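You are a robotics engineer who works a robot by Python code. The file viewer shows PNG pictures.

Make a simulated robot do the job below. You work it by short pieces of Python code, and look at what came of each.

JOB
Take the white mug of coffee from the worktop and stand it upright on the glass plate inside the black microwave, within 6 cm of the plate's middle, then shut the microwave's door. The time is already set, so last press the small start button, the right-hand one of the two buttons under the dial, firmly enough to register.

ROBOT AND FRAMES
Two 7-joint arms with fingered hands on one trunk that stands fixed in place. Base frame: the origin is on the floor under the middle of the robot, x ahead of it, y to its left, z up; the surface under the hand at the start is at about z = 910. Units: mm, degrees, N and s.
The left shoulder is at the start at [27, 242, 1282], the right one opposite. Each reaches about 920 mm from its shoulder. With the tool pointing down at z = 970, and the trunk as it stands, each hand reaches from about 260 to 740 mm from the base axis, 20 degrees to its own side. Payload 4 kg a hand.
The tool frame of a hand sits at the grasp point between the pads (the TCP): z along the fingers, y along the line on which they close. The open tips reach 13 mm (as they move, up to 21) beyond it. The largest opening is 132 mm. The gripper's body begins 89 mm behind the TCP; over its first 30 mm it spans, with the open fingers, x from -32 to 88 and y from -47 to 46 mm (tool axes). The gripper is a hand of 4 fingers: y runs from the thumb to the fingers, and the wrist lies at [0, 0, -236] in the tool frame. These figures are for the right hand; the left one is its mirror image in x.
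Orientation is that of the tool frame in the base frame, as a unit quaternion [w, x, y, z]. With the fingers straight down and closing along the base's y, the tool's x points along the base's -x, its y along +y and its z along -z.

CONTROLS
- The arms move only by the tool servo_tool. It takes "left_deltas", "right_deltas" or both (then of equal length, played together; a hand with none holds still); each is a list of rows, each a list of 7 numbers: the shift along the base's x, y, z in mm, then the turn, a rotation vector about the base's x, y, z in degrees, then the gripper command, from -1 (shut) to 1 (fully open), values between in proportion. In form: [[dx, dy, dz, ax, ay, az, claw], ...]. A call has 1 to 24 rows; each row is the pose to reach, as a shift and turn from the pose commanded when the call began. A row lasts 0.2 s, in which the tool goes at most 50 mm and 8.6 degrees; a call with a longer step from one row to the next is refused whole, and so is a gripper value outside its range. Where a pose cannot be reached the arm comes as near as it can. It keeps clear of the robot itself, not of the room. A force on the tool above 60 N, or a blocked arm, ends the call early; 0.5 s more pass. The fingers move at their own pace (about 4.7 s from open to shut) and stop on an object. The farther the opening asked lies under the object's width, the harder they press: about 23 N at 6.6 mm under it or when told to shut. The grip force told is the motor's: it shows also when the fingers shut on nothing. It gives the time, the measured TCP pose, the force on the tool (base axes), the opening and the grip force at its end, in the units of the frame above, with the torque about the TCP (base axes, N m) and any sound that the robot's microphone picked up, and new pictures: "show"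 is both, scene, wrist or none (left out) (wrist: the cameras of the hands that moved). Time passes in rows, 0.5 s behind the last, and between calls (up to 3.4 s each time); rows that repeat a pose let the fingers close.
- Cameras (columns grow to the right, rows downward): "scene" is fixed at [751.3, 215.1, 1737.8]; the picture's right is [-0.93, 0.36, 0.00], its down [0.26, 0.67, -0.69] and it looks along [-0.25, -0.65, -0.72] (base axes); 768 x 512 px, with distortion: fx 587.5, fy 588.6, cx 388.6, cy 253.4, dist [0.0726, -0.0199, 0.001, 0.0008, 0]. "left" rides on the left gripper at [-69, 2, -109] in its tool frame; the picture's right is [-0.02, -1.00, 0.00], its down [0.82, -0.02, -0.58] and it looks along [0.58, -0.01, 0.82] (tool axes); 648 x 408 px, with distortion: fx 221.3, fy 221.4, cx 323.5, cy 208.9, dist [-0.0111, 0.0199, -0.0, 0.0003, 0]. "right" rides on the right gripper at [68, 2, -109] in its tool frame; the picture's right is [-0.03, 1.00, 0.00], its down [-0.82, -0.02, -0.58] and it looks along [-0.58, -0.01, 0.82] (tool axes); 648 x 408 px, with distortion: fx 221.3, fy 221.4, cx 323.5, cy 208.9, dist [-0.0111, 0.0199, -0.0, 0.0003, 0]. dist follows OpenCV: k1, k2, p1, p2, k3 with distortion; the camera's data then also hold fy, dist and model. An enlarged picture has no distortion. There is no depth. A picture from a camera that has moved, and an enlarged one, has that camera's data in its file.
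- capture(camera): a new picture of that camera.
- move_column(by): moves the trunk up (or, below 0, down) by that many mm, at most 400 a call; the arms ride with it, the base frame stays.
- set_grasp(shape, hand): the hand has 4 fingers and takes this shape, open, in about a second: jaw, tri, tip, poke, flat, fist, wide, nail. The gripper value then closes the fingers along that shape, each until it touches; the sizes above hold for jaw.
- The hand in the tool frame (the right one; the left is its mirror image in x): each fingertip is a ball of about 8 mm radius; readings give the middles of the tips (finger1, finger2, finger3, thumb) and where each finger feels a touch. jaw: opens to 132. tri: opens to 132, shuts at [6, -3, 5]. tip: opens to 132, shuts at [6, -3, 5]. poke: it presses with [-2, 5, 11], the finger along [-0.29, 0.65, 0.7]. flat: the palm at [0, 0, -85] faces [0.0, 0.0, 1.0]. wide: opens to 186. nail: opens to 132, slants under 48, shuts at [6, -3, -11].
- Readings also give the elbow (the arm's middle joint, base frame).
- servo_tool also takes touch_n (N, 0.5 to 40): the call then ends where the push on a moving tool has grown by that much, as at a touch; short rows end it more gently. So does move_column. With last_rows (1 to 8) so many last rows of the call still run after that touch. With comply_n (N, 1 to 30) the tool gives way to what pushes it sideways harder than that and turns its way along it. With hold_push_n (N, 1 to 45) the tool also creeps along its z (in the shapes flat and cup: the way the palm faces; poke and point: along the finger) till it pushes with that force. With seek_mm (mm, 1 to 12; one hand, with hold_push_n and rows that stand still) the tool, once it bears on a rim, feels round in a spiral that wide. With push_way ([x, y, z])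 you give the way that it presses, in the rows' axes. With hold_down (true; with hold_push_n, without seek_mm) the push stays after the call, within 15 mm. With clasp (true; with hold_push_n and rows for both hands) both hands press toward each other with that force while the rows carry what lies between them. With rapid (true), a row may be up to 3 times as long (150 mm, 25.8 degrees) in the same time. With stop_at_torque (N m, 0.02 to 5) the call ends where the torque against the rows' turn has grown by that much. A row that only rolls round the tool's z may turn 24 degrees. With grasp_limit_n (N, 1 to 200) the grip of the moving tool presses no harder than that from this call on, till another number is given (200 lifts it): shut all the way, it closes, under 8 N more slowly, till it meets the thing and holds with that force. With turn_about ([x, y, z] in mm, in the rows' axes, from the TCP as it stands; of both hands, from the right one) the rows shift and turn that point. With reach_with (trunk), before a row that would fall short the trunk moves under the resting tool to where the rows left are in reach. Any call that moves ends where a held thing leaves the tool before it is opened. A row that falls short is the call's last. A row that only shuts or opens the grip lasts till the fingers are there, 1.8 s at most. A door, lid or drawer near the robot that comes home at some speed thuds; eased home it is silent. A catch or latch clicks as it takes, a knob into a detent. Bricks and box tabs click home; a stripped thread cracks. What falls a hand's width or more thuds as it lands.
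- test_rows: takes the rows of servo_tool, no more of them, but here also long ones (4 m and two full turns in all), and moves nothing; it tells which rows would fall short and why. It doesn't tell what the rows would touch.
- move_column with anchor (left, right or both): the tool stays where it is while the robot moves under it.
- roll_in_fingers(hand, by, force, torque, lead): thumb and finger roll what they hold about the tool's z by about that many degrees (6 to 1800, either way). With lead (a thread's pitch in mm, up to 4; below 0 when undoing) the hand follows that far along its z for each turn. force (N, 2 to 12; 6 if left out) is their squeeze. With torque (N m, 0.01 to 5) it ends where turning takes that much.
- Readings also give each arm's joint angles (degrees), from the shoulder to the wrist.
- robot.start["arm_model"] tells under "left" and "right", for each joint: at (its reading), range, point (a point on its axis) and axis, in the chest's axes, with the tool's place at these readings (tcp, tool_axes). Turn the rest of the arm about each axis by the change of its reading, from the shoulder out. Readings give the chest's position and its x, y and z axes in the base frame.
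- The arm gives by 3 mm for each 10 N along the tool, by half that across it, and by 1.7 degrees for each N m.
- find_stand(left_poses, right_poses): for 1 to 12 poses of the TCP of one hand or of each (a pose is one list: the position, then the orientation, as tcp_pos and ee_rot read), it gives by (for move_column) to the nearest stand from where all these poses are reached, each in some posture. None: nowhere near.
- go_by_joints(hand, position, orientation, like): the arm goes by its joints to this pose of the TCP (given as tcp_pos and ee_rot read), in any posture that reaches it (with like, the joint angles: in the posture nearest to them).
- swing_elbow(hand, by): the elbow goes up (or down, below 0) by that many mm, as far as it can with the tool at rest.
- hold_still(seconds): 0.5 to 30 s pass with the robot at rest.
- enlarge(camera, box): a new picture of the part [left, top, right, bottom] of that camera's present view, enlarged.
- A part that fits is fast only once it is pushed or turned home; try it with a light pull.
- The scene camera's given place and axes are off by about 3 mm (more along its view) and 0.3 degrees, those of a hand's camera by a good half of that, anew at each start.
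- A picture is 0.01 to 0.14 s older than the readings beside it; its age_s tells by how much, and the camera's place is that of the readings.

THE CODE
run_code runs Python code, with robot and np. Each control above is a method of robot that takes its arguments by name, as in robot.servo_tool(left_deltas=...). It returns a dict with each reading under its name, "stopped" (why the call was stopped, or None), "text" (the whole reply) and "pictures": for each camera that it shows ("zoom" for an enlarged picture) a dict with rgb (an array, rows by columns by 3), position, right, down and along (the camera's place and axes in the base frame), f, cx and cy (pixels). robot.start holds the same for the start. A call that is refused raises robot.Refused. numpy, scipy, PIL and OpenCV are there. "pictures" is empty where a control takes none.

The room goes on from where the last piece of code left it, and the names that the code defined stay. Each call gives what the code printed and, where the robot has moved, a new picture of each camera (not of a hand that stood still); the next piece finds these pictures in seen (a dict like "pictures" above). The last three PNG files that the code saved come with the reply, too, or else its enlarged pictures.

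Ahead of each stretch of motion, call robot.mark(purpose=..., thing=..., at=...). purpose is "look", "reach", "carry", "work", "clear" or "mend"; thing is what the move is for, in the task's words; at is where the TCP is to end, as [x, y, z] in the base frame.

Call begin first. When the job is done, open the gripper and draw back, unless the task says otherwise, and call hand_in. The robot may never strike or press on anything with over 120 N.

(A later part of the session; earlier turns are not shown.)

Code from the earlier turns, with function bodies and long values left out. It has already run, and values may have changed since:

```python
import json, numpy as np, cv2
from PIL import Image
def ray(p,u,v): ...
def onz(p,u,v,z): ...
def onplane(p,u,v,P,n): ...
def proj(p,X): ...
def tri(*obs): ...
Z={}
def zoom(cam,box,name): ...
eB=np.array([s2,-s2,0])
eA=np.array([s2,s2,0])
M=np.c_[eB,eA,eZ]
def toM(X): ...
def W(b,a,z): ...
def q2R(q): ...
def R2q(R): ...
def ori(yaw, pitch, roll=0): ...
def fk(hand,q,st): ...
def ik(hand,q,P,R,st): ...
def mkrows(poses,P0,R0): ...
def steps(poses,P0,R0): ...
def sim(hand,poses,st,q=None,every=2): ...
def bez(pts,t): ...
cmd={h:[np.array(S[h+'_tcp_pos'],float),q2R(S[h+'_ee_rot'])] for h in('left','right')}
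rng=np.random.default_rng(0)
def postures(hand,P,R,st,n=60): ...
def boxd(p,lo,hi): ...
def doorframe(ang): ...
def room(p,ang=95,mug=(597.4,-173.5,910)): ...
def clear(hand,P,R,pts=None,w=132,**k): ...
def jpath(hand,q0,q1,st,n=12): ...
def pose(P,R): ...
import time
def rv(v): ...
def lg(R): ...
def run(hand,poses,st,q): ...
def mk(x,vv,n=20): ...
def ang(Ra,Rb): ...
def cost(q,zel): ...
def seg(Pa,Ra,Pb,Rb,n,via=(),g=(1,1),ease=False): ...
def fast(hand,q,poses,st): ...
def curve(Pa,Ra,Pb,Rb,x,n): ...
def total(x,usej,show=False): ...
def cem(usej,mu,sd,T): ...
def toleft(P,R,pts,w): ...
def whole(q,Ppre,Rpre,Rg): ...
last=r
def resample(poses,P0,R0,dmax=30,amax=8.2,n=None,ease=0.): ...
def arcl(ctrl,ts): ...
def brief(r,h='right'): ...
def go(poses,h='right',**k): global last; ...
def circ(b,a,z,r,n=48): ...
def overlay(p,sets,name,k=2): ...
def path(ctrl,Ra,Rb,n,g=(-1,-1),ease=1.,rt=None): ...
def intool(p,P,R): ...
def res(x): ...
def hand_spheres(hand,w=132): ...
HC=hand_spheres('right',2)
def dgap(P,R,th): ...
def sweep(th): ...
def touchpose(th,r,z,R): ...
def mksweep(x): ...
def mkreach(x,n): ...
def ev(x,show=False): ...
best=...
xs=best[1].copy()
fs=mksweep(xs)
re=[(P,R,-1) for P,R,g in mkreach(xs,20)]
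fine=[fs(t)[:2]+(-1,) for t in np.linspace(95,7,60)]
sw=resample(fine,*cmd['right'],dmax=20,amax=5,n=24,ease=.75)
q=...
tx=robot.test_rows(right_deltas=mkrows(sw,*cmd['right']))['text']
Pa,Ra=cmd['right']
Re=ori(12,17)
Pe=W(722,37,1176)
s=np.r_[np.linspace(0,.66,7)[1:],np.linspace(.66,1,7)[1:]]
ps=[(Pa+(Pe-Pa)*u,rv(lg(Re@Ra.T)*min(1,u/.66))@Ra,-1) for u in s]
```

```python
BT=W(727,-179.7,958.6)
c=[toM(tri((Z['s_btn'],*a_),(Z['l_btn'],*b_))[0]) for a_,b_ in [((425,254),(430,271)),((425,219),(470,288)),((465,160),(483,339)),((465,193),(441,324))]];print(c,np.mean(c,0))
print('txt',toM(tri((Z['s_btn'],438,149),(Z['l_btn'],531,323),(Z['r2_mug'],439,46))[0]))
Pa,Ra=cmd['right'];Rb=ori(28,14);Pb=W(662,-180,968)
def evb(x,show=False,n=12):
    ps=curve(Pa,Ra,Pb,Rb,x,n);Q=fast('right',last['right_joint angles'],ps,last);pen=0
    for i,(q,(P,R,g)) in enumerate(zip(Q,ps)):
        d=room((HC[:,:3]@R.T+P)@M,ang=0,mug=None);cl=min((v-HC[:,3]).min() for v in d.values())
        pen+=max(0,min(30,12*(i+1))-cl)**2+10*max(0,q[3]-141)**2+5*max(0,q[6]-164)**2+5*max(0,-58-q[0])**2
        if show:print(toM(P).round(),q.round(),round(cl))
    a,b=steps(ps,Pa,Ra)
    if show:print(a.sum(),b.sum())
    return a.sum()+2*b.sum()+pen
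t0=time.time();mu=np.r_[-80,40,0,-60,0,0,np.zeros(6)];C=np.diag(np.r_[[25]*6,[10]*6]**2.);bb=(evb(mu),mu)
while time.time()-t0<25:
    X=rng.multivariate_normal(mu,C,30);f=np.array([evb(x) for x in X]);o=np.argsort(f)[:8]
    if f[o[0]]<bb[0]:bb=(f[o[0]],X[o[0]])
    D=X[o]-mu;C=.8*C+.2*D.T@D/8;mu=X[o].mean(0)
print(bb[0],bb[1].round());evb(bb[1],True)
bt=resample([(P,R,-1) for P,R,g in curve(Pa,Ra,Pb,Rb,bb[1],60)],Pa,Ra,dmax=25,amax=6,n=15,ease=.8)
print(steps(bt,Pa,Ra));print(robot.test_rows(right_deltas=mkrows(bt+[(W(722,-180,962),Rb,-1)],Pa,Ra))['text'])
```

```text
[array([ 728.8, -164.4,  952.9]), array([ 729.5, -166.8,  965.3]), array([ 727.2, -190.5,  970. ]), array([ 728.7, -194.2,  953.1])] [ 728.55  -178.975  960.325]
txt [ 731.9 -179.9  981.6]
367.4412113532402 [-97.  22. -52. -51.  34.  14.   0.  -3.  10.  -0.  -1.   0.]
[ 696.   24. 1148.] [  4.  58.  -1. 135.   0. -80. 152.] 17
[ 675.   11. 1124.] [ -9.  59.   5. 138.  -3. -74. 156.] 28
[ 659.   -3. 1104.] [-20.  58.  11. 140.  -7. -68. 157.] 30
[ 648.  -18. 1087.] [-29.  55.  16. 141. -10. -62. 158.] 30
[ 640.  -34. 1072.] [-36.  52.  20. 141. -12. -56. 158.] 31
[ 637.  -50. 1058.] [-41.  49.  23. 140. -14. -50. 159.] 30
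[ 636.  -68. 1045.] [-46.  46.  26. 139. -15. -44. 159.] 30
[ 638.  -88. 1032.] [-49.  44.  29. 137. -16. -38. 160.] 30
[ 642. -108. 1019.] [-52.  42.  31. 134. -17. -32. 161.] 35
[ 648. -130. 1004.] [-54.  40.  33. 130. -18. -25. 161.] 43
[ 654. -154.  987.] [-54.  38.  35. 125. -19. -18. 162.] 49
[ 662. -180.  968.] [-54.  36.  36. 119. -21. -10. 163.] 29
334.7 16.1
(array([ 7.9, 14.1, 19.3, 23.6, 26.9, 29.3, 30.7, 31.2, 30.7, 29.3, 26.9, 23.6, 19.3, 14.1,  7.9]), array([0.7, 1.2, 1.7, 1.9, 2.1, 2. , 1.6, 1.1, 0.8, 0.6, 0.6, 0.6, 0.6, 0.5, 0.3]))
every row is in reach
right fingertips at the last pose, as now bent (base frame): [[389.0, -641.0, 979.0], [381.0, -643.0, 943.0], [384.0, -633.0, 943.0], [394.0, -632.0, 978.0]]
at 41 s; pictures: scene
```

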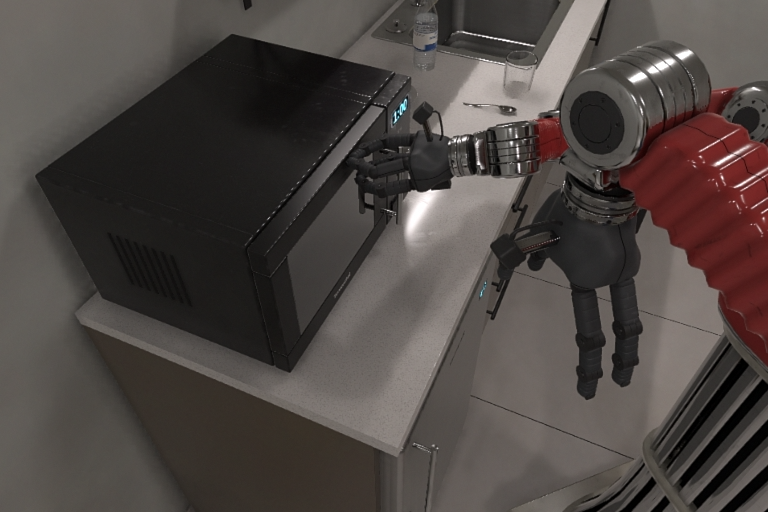

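```python
for i,(db,dz) in enumerate([(-6,4),(-6,4),(-4,2),(-1,1)]):bt[i]=(bt[i][0]+W(db,0,dz),bt[i][1],-1)
BT=W(728.5,-179.7,959.5)
tx=robot.test_rows(right_deltas=mkrows(bt,Pa,Ra))['text'];print(tx)
if 'every row' in tx:
    robot.mark(purpose='reach',thing='start button',at=[float(a) for a in BT-Rb@[-2,5,11]]);r=go(bt)
    if r['stopped'] is None:
        r=robot.set_grasp(shape='poke',hand='right');last=r;brief(r)
        zoom('scene',[360,130,520,250],'s6')
```

```text
every row is in reach
right fingertips at the last pose, as now bent (base frame): [[347.0, -599.0, 985.0], [339.0, -600.0, 949.0], [342.0, -591.0, 949.0], [351.0, -590.0, 984.0]]
stopped stopped in row 3 (right hand): the held thing left the tool; the commanded pose is now the measured one t 41.6 tcpM [ 692.7   26.6 1153.5] F(M) [-0.1  0.8 -0.4] w 0.0 grip 22.7
time_s: 41.6
right_tcp_pos: [508.6, -471.0, 1153.5]
right_ee_rot: [0.155, 0.773, -0.207, 0.579]
right_contact_force: [0.5, 0.6, -0.4]
right_moment: [0.0, 0.0, -0.01]
right_gripper_width: 0.0
right_finger_force: 22.7
right_shape: jaw
right_fingertips: [[18.2, 3.8, 3.3], [-18.5, 6.1, 3.4], [-18.1, -4.4, 2.6], [18.2, -5.8, 5.4]]
right_joint angles: [5.1, 54.4, 0.6, 136.0, -0.1, -81.6, 147.6]
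right_elbow: [71.2, -529.4, 1077.3]
right joints allow a turn about the tool's z of: [100.0, -350.0]
trunk travel left (down, up): [-508.0, 247.0]
chest position: [6.7, 0.3, 1280.9]
chest axes: [[0.9997, 0.0, -0.0258], [0.0, 1.0, 0.0002], [0.0258, -0.0002, 0.9997]]
stopped in row 3 (right hand): the held thing left the tool; the commanded pose is now the measured one
err [ 30.7 206.6 185.5] [ -0.9   2.2 -13. ]
at 42 s; pictures: scene, right
```

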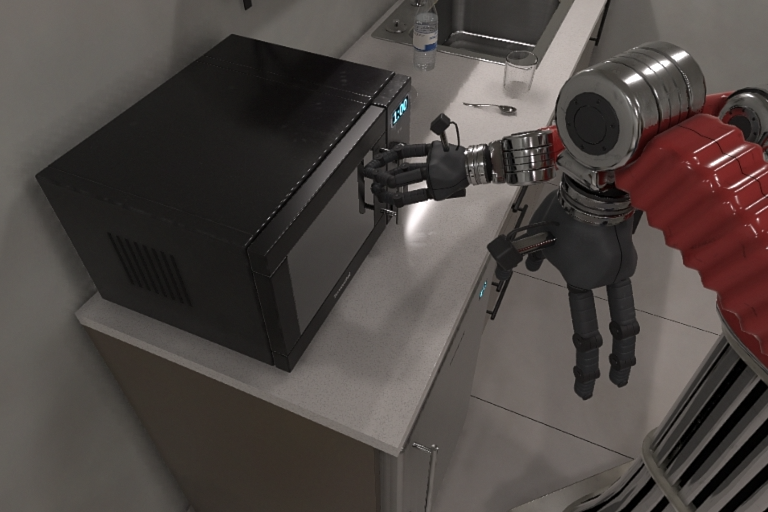

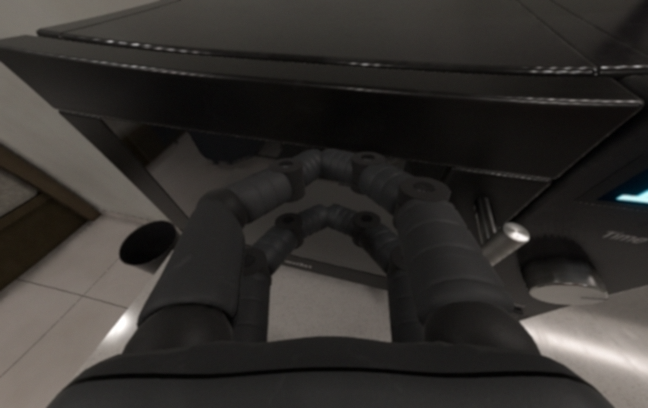

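```python
rest=[(P,R,-1) for P,R,g in curve(Pa,Ra,Pb,Rb,bb[1],60) if P[2]<1132]
bt=resample(rest,*cmd['right'],dmax=25,amax=6,n=13,ease=.8)
tx=robot.test_rows(right_deltas=mkrows(bt,*cmd['right']))['text'];print(tx)
if 'every row' in tx:
    robot.mark(purpose='reach',thing='start button',at=[float(a) for a in BT-Rb@[-2,5,11]]);r=go(bt)
    if r['stopped'] is None:
        r=robot.set_grasp(shape='poke',hand='right');last=r;brief(r)
        zoom('scene',[360,130,520,250],'s6')
```

```text
every row is in reach
right fingertips at the last pose, as now bent (base frame): [[346.0, -601.0, 984.0], [337.0, -601.0, 949.0], [340.0, -592.0, 949.0], [351.0, -593.0, 984.0]]
stopped None t 44.6 tcpM [ 661.4 -181.2  967.6] F(M) [0.8 0.4 0.2] w 8.6 grip 9.1
time_s: 44.6
right_tcp_pos: [339.5, -595.8, 967.6]
right_ee_rot: [0.091, 0.779, -0.115, 0.61]
right_contact_force: [0.9, -0.3, 0.2]
right_moment: [-0.01, -0.04, 0.01]
right_gripper_width: 8.6
right_finger_force: 9.1
right_shape: jaw
right_fingertips: [[18.3, 2.3, 2.7], [-18.8, 6.3, 2.1], [-17.9, -4.4, 2.9], [17.8, -6.3, 1.6]]
right_joint angles: [-52.7, 33.0, 37.4, 119.6, -2.8, -8.4, 143.0]
right_elbow: [-190.8, -450.4, 1094.7]
right joints allow a turn about the tool's z of: [190.0, -360.0]
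trunk travel left (down, up): [-508.0, 247.0]
chest position: [6.5, 0.6, 1280.4]
chest axes: [[0.9997, 0.0, -0.0258], [0.0, 1.0, 0.0], [0.0258, 0.0, 0.9997]]
err [-0.6 -1.2 -0.4] [-0.  -0.2  0.1]
stopped None t 46.2 tcpM [ 661.4 -180.9  967.7] F(M) [ 0.2  0.9 -0.6] w 0.0 grip 0.1
time_s: 46.2
right_tcp_pos: [339.8, -595.6, 967.7]
right_ee_rot: [0.091, 0.779, -0.114, 0.61]
right_contact_force: [0.8, 0.5, -0.6]
right_moment: [-0.03, -0.02, -0.01]
right_gripper_width: 0.0
right_finger_force: 0.1
right_shape: poke
right_fingertips: [[18.1, 17.0, -30.8], [-18.0, 9.7, -29.5], [-18.2, -10.2, -31.4], [0.4, -4.4, 3.5]]
right_joint angles: [-52.7, 33.0, 37.4, 119.7, -2.8, -8.6, 143.0]
right_elbow: [-190.8, -450.4, 1094.7]
trunk travel left (down, up): [-508.0, 247.0]
chest position: [6.5, 0.5, 1280.4]
chest axes: [[0.9997, 0.0, -0.0258], [0.0, 1.0, 0.0001], [0.0258, -0.0001, 0.9997]]
s6 (512, 768, 3) 2518.2 164.8 526.3
at 46 s; pictures: scene, right, s6.png
```

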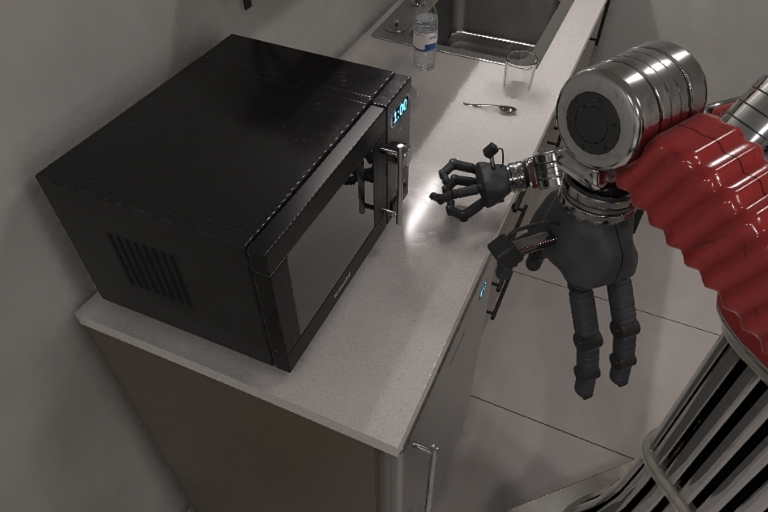

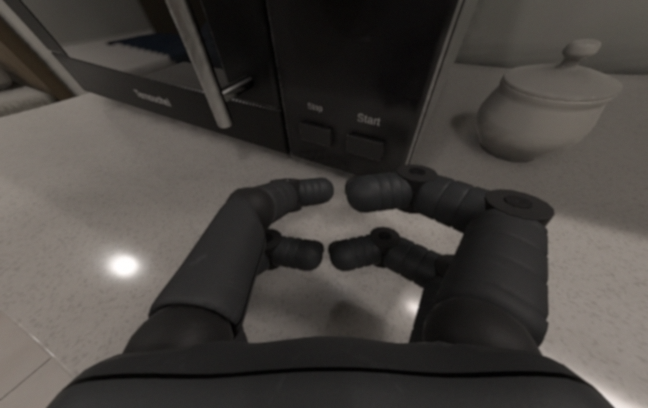

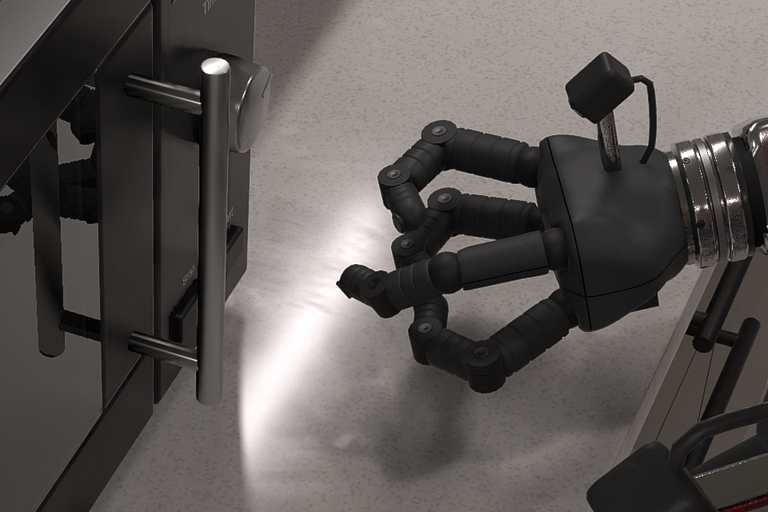

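```python
p=zoom('right',[280,90,430,215],'r6')
p2=dict(p);p2['rgb']=(255*(p['rgb']/255.)**.55).astype(np.uint8)
Pn,Rn=np.array(last['right_tcp_pos']),q2R(last['right_ee_rot'])
overlay(p2,[[BT],[Pn+Rn@[-2,5,11]],[Pn+Rn@[.4,-4.4,3.5]]],'r6')
b6=intool(Z['s6'],Pn,Rn)
for u,v,x in[(394,174,29),(439,130,29),(337,283,-2)]:print(onplane(b6,u,v,[x,0,0],np.array([1,0,0])).round())
```

```text
r6 (411, 648, 3) 726.4 220.4 390.5
[ 29.  35. -24.]
[ 29.  59. -50.]
[-2.  4. 13.]
at 46 s; pictures: r6.png
```

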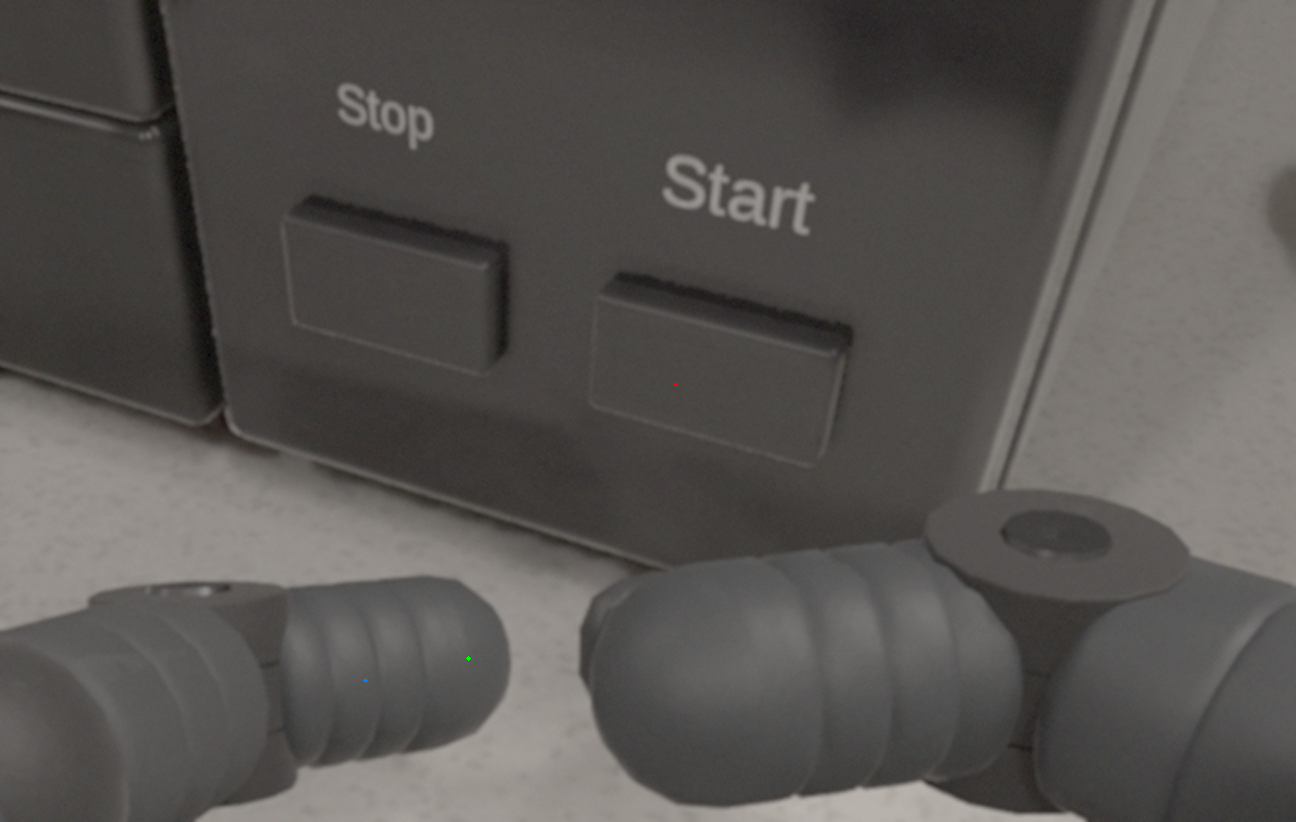

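```python
print(toM(onplane(Z['r6'],356,189,BT,eB)))
BT=W(728.5,-182.5,960.3);Rp=ori(17,12);Pt=BT-Rp@[-1.5,2.5,11]
robot.mark(purpose='reach',thing='start button',at=[float(a) for a in Pt-7*eB])
r=go(path([cmd['right'][0],Pt-30*eB,Pt-7*eB],cmd['right'][1],Rp,5,g=(1,1)))
if r['stopped'] is None and np.linalg.norm(np.array(r['right_fingertips'][3])-[.4,-4.4,3.5])<3:
    robot.mark(purpose='work',thing='start button',at=[float(a) for a in Pt+3*eB])
    ps=[(Pt+d*eB,Rp,1) for d in(-4,-2,0,1.5,3,4.5,6,7.5,9,10.5,12,13.5)]+[(Pt+d*eB,Rp,1) for d in(4,-10)]
    r=go(ps,touch_n=12,last_rows=2)
    zoom('scene',[260,60,480,330],'s7')
```

```text
[ 728.5 -184.2  961.6]
stopped None t 47.6 tcpM [ 711.3 -184.9  963.4] F(M) [0.1 0.1 0. ] w 0.0 grip 0.0
time_s: 47.6
right_tcp_pos: [372.2, -633.7, 963.4]
right_ee_rot: [0.152, 0.753, -0.186, 0.612]
right_contact_force: [0.1, 0.0, 0.0]
right_moment: [0.02, 0.0, 0.01]
right_gripper_width: 0.0
right_finger_force: 0.0
right_shape: poke
right_fingertips: [[17.8, 12.4, -33.3], [-18.3, 10.7, -33.1], [-18.5, -11.6, -32.8], [0.3, -0.4, 6.6]]
right_joint angles: [-38.5, 29.6, 34.1, 115.8, -9.0, -19.0, 142.8]
right_elbow: [-147.0, -431.2, 1037.2]
right joints allow a turn about the tool's z of: [230.0, -360.0]
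trunk travel left (down, up): [-508.0, 247.0]
chest position: [7.3, 0.2, 1279.6]
chest axes: [[0.9997, 0.0, -0.0261], [0.0, 1.0, 0.0001], [0.0261, -0.0001, 0.9997]]
err [ 0.5 -1.7 -0.7] [-0.  -0.2  0.2]
at 48 s; pictures: scene, right
```

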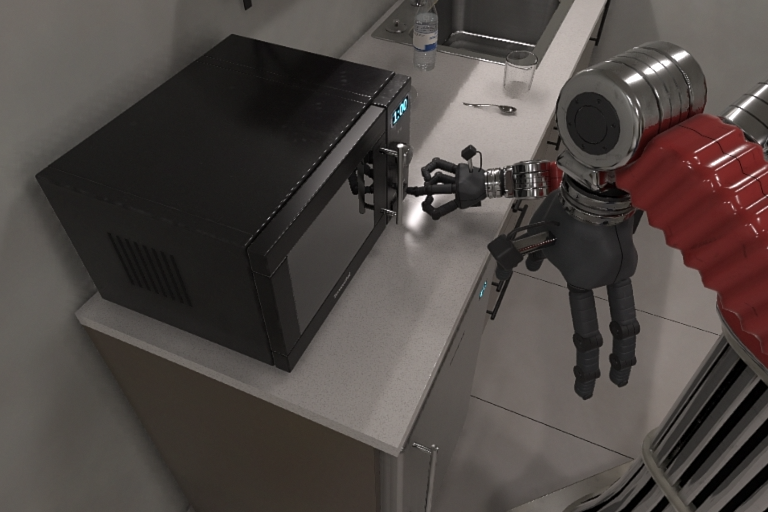

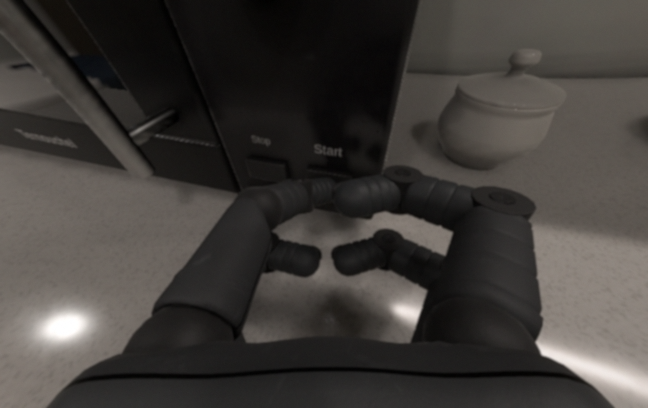

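```python
Pq=cmd['right'][0]+1.5*eA
robot.mark(purpose='work',thing='start button',at=[float(a) for a in Pq+7*eB])
ps=[(Pq+d*eB,Rp,1) for d in np.arange(1.5,18.1,1.5)]+[(Pq+d*eB,Rp,1) for d in(8,-6)]
r=go(ps,touch_n=12,last_rows=2)
zoom('scene',[260,60,480,330],'s7')
```

```text
stopped None t 50.5 tcpM [ 692.  -181.4  962.7] F(M) [-0.8 -0.1 -0.1] w 0.0 grip 0.0
time_s: 50.5
right_tcp_pos: [361.1, -617.6, 962.7]
right_ee_rot: [0.153, 0.753, -0.187, 0.612]
right_contact_force: [-0.7, 0.5, -0.1]
right_moment: [-0.03, -0.01, 0.01]
right_gripper_width: 0.0
right_finger_force: 0.0
right_shape: poke
right_fingertips: [[17.8, 11.1, -33.6], [-18.3, 10.7, -33.1], [-18.5, -11.6, -32.8], [-0.8, 0.3, 5.3]]
right_joint angles: [-39.8, 26.6, 34.2, 118.6, -9.4, -19.2, 141.3]
right_elbow: [-159.3, -414.6, 1032.8]
right joints allow a turn about the tool's z of: [140.0, -360.0]
a touch in row 8; it went on from row 13
trunk travel left (down, up): [-507.0, 248.0]
chest position: [7.1, 0.2, 1279.7]
chest axes: [[0.9997, 0.0, -0.0259], [0.0, 1.0, 0.0001], [0.0259, -0.0001, 0.9997]]
heard: click
err [-12.7   0.3  -1.4] [-0.  -0.2  0. ]
s7 (512, 768, 3) 1121.8 419.3 366.1
at 51 s; pictures: scene, right, s7.png
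```

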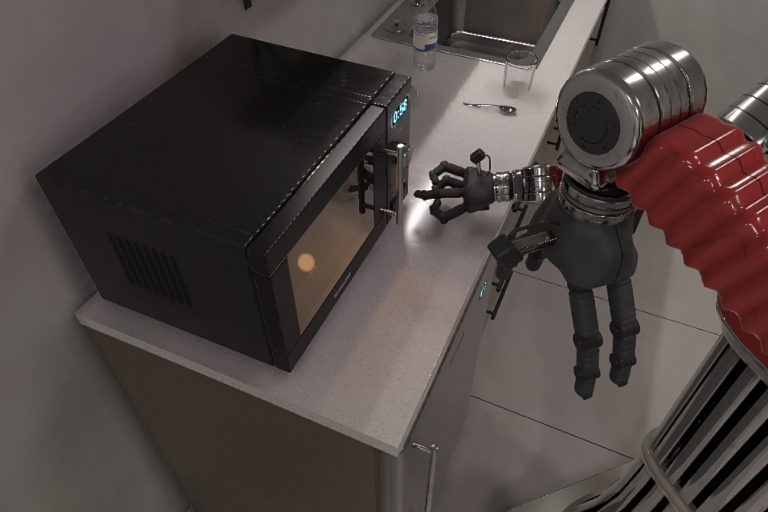

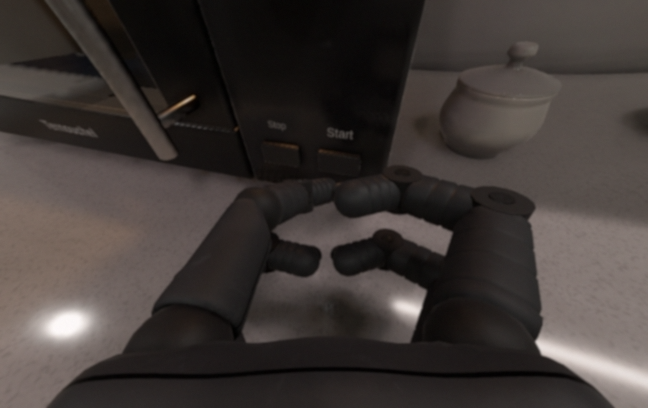

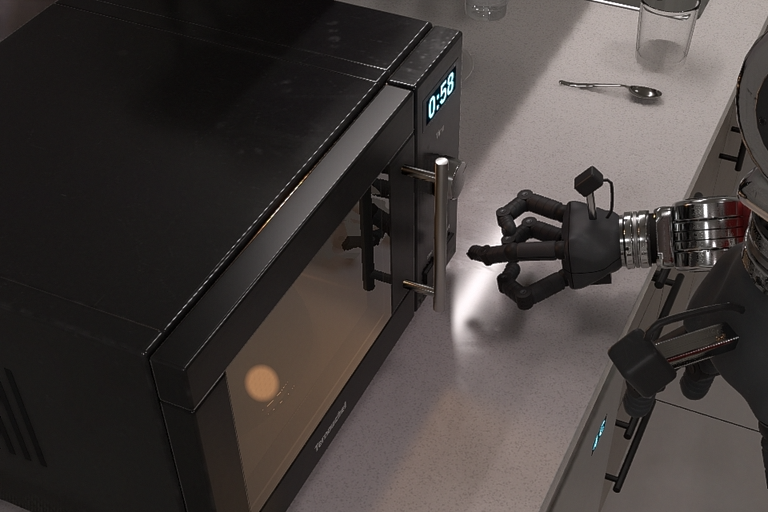

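```python
cmd['right']=[np.array(last['right_tcp_pos'],float),Rp]
Pe=W(600,-180,1005)
ps=path([cmd['right'][0],Pe],Rp,ori(22,8),7,g=(1,1))
tx=robot.test_rows(right_deltas=mkrows(ps,*cmd['right']))['text'];print(tx)
if 'every row' in tx:
    robot.mark(purpose='clear',thing='start button',at=[float(a) for a in Pe]);r=go(ps)
    r=robot.set_grasp(shape='jaw',hand='right');last=r;brief(r)
    p=zoom('right',[60,0,400,170],'r8');Image.fromarray((255*(p['rgb']/255.)**.6).astype(np.uint8)).resize((1296,822),Image.BICUBIC).save('r8.png')
    zoom('scene',[260,60,480,330],'s8')
```

```text
every row is in reach
right fingertips at the last pose, as now bent (base frame): [[265.0, -551.0, 1028.0], [260.0, -549.0, 993.0], [269.0, -529.0, 993.0], [301.0, -555.0, 1005.0]]
stopped None t 55.8 tcpM [ 600.3 -179.9 1006.6] F(M) [-0.8 -0.4  0.7] w 0.0 grip 0.1
time_s: 55.8
right_tcp_pos: [297.3, -551.7, 1006.6]
right_ee_rot: [0.131, 0.74, -0.152, 0.642]
right_contact_force: [-0.8, 0.3, 0.7]
right_moment: [0.01, 0.01, 0.0]
right_gripper_width: 0.0
right_finger_force: 0.1
right_shape: poke
right_fingertips: [[17.8, 11.1, -33.6], [-18.3, 10.7, -33.1], [-18.5, -11.6, -32.8], [-0.8, 0.3, 5.3]]
right_joint angles: [-52.8, 16.5, 38.7, 133.0, -8.9, -11.7, 139.2]
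right_elbow: [-225.0, -359.1, 1067.6]
right joints allow a turn about the tool's z of: [130.0, -360.0]
trunk travel left (down, up): [-507.0, 248.0]
chest position: [7.0, 0.4, 1279.7]
chest axes: [[0.9997, 0.0, -0.0257], [0.0, 1.0, -0.0001], [0.0257, 0.0001, 0.9997]]
err [0.3 0.1 1.6] [ 0.   0.1 -0.2]
stopped None t 56.8 tcpM [ 600.6 -179.9 1006.4] F(M) [0.  0.  0.2] w 129.1 grip 0.0
time_s: 56.8
right_tcp_pos: [297.5, -551.9, 1006.4]
right_ee_rot: [0.13, 0.74, -0.152, 0.642]
right_contact_force: [0.0, 0.0, 0.2]
right_moment: [-0.02, -0.01, -0.01]
right_gripper_width: 129.1
right_finger_force: 0.0
right_shape: jaw
right_fingertips: [[17.8, 70.3, 5.7], [-18.0, 70.8, 6.1], [-18.4, -70.4, 6.0], [17.2, -70.0, 7.4]]
right_joint angles: [-52.7, 16.4, 38.7, 132.9, -8.9, -11.7, 139.1]
right_elbow: [-231.2, -360.6, 1064.3]
trunk travel left (down, up): [-507.0, 248.0]
chest position: [7.0, 0.2, 1279.7]
chest axes: [[0.9997, 0.0, -0.0258], [0.0, 1.0, 0.0001], [0.0258, -0.0001, 0.9997]]
r8 (411, 648, 3) 428.7 499.5 402.3
s8 (512, 768, 3) 1121.8 419.3 366.1
at 58 s; pictures: scene, right, r8.png, s8.png
```

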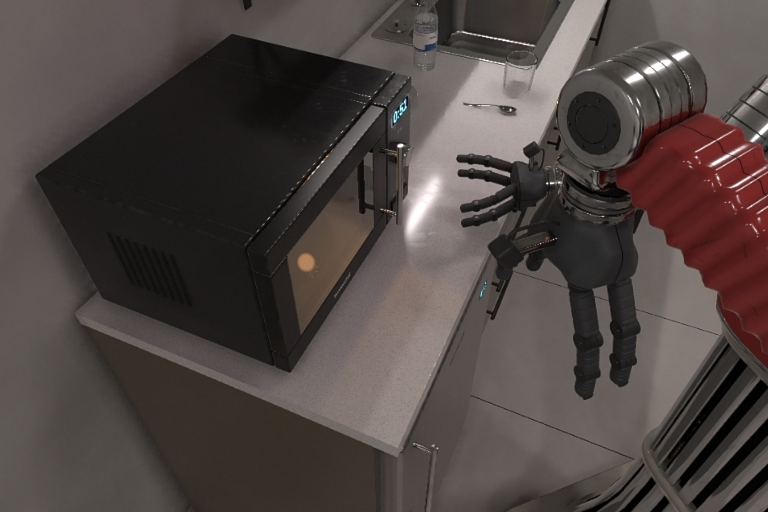

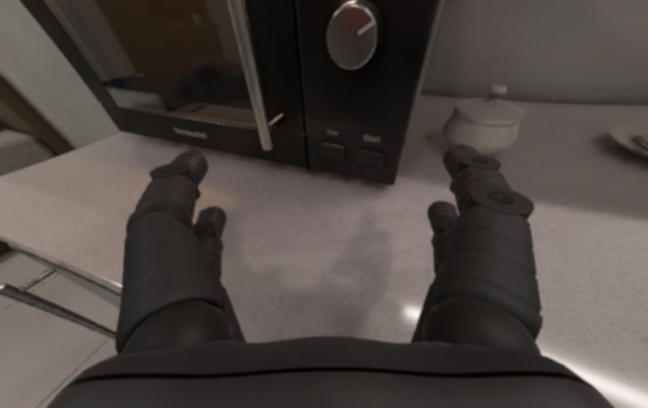

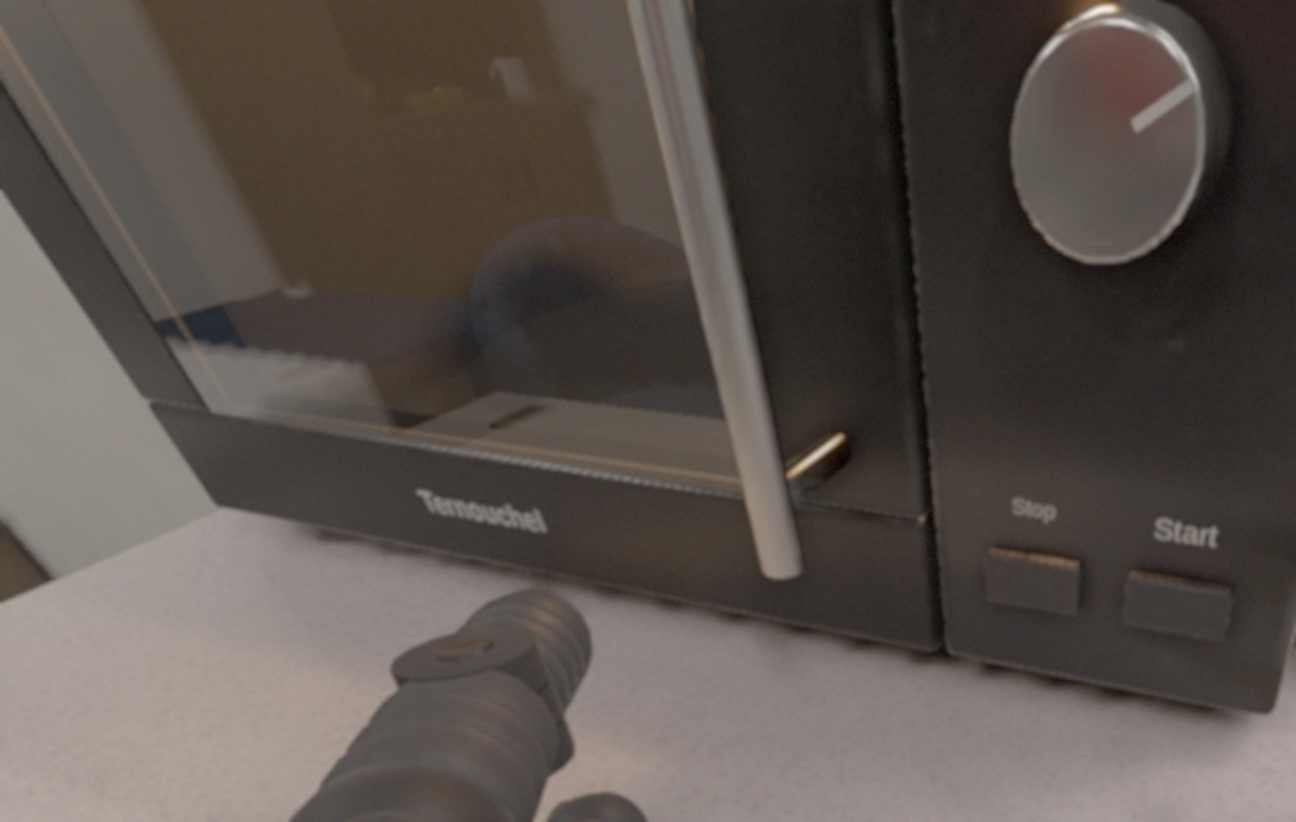

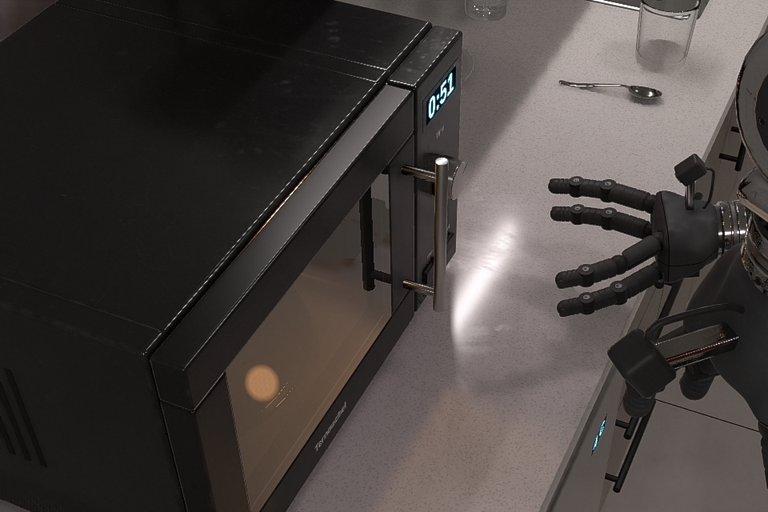

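Request:
hand_in()

```text
Handed in.
```

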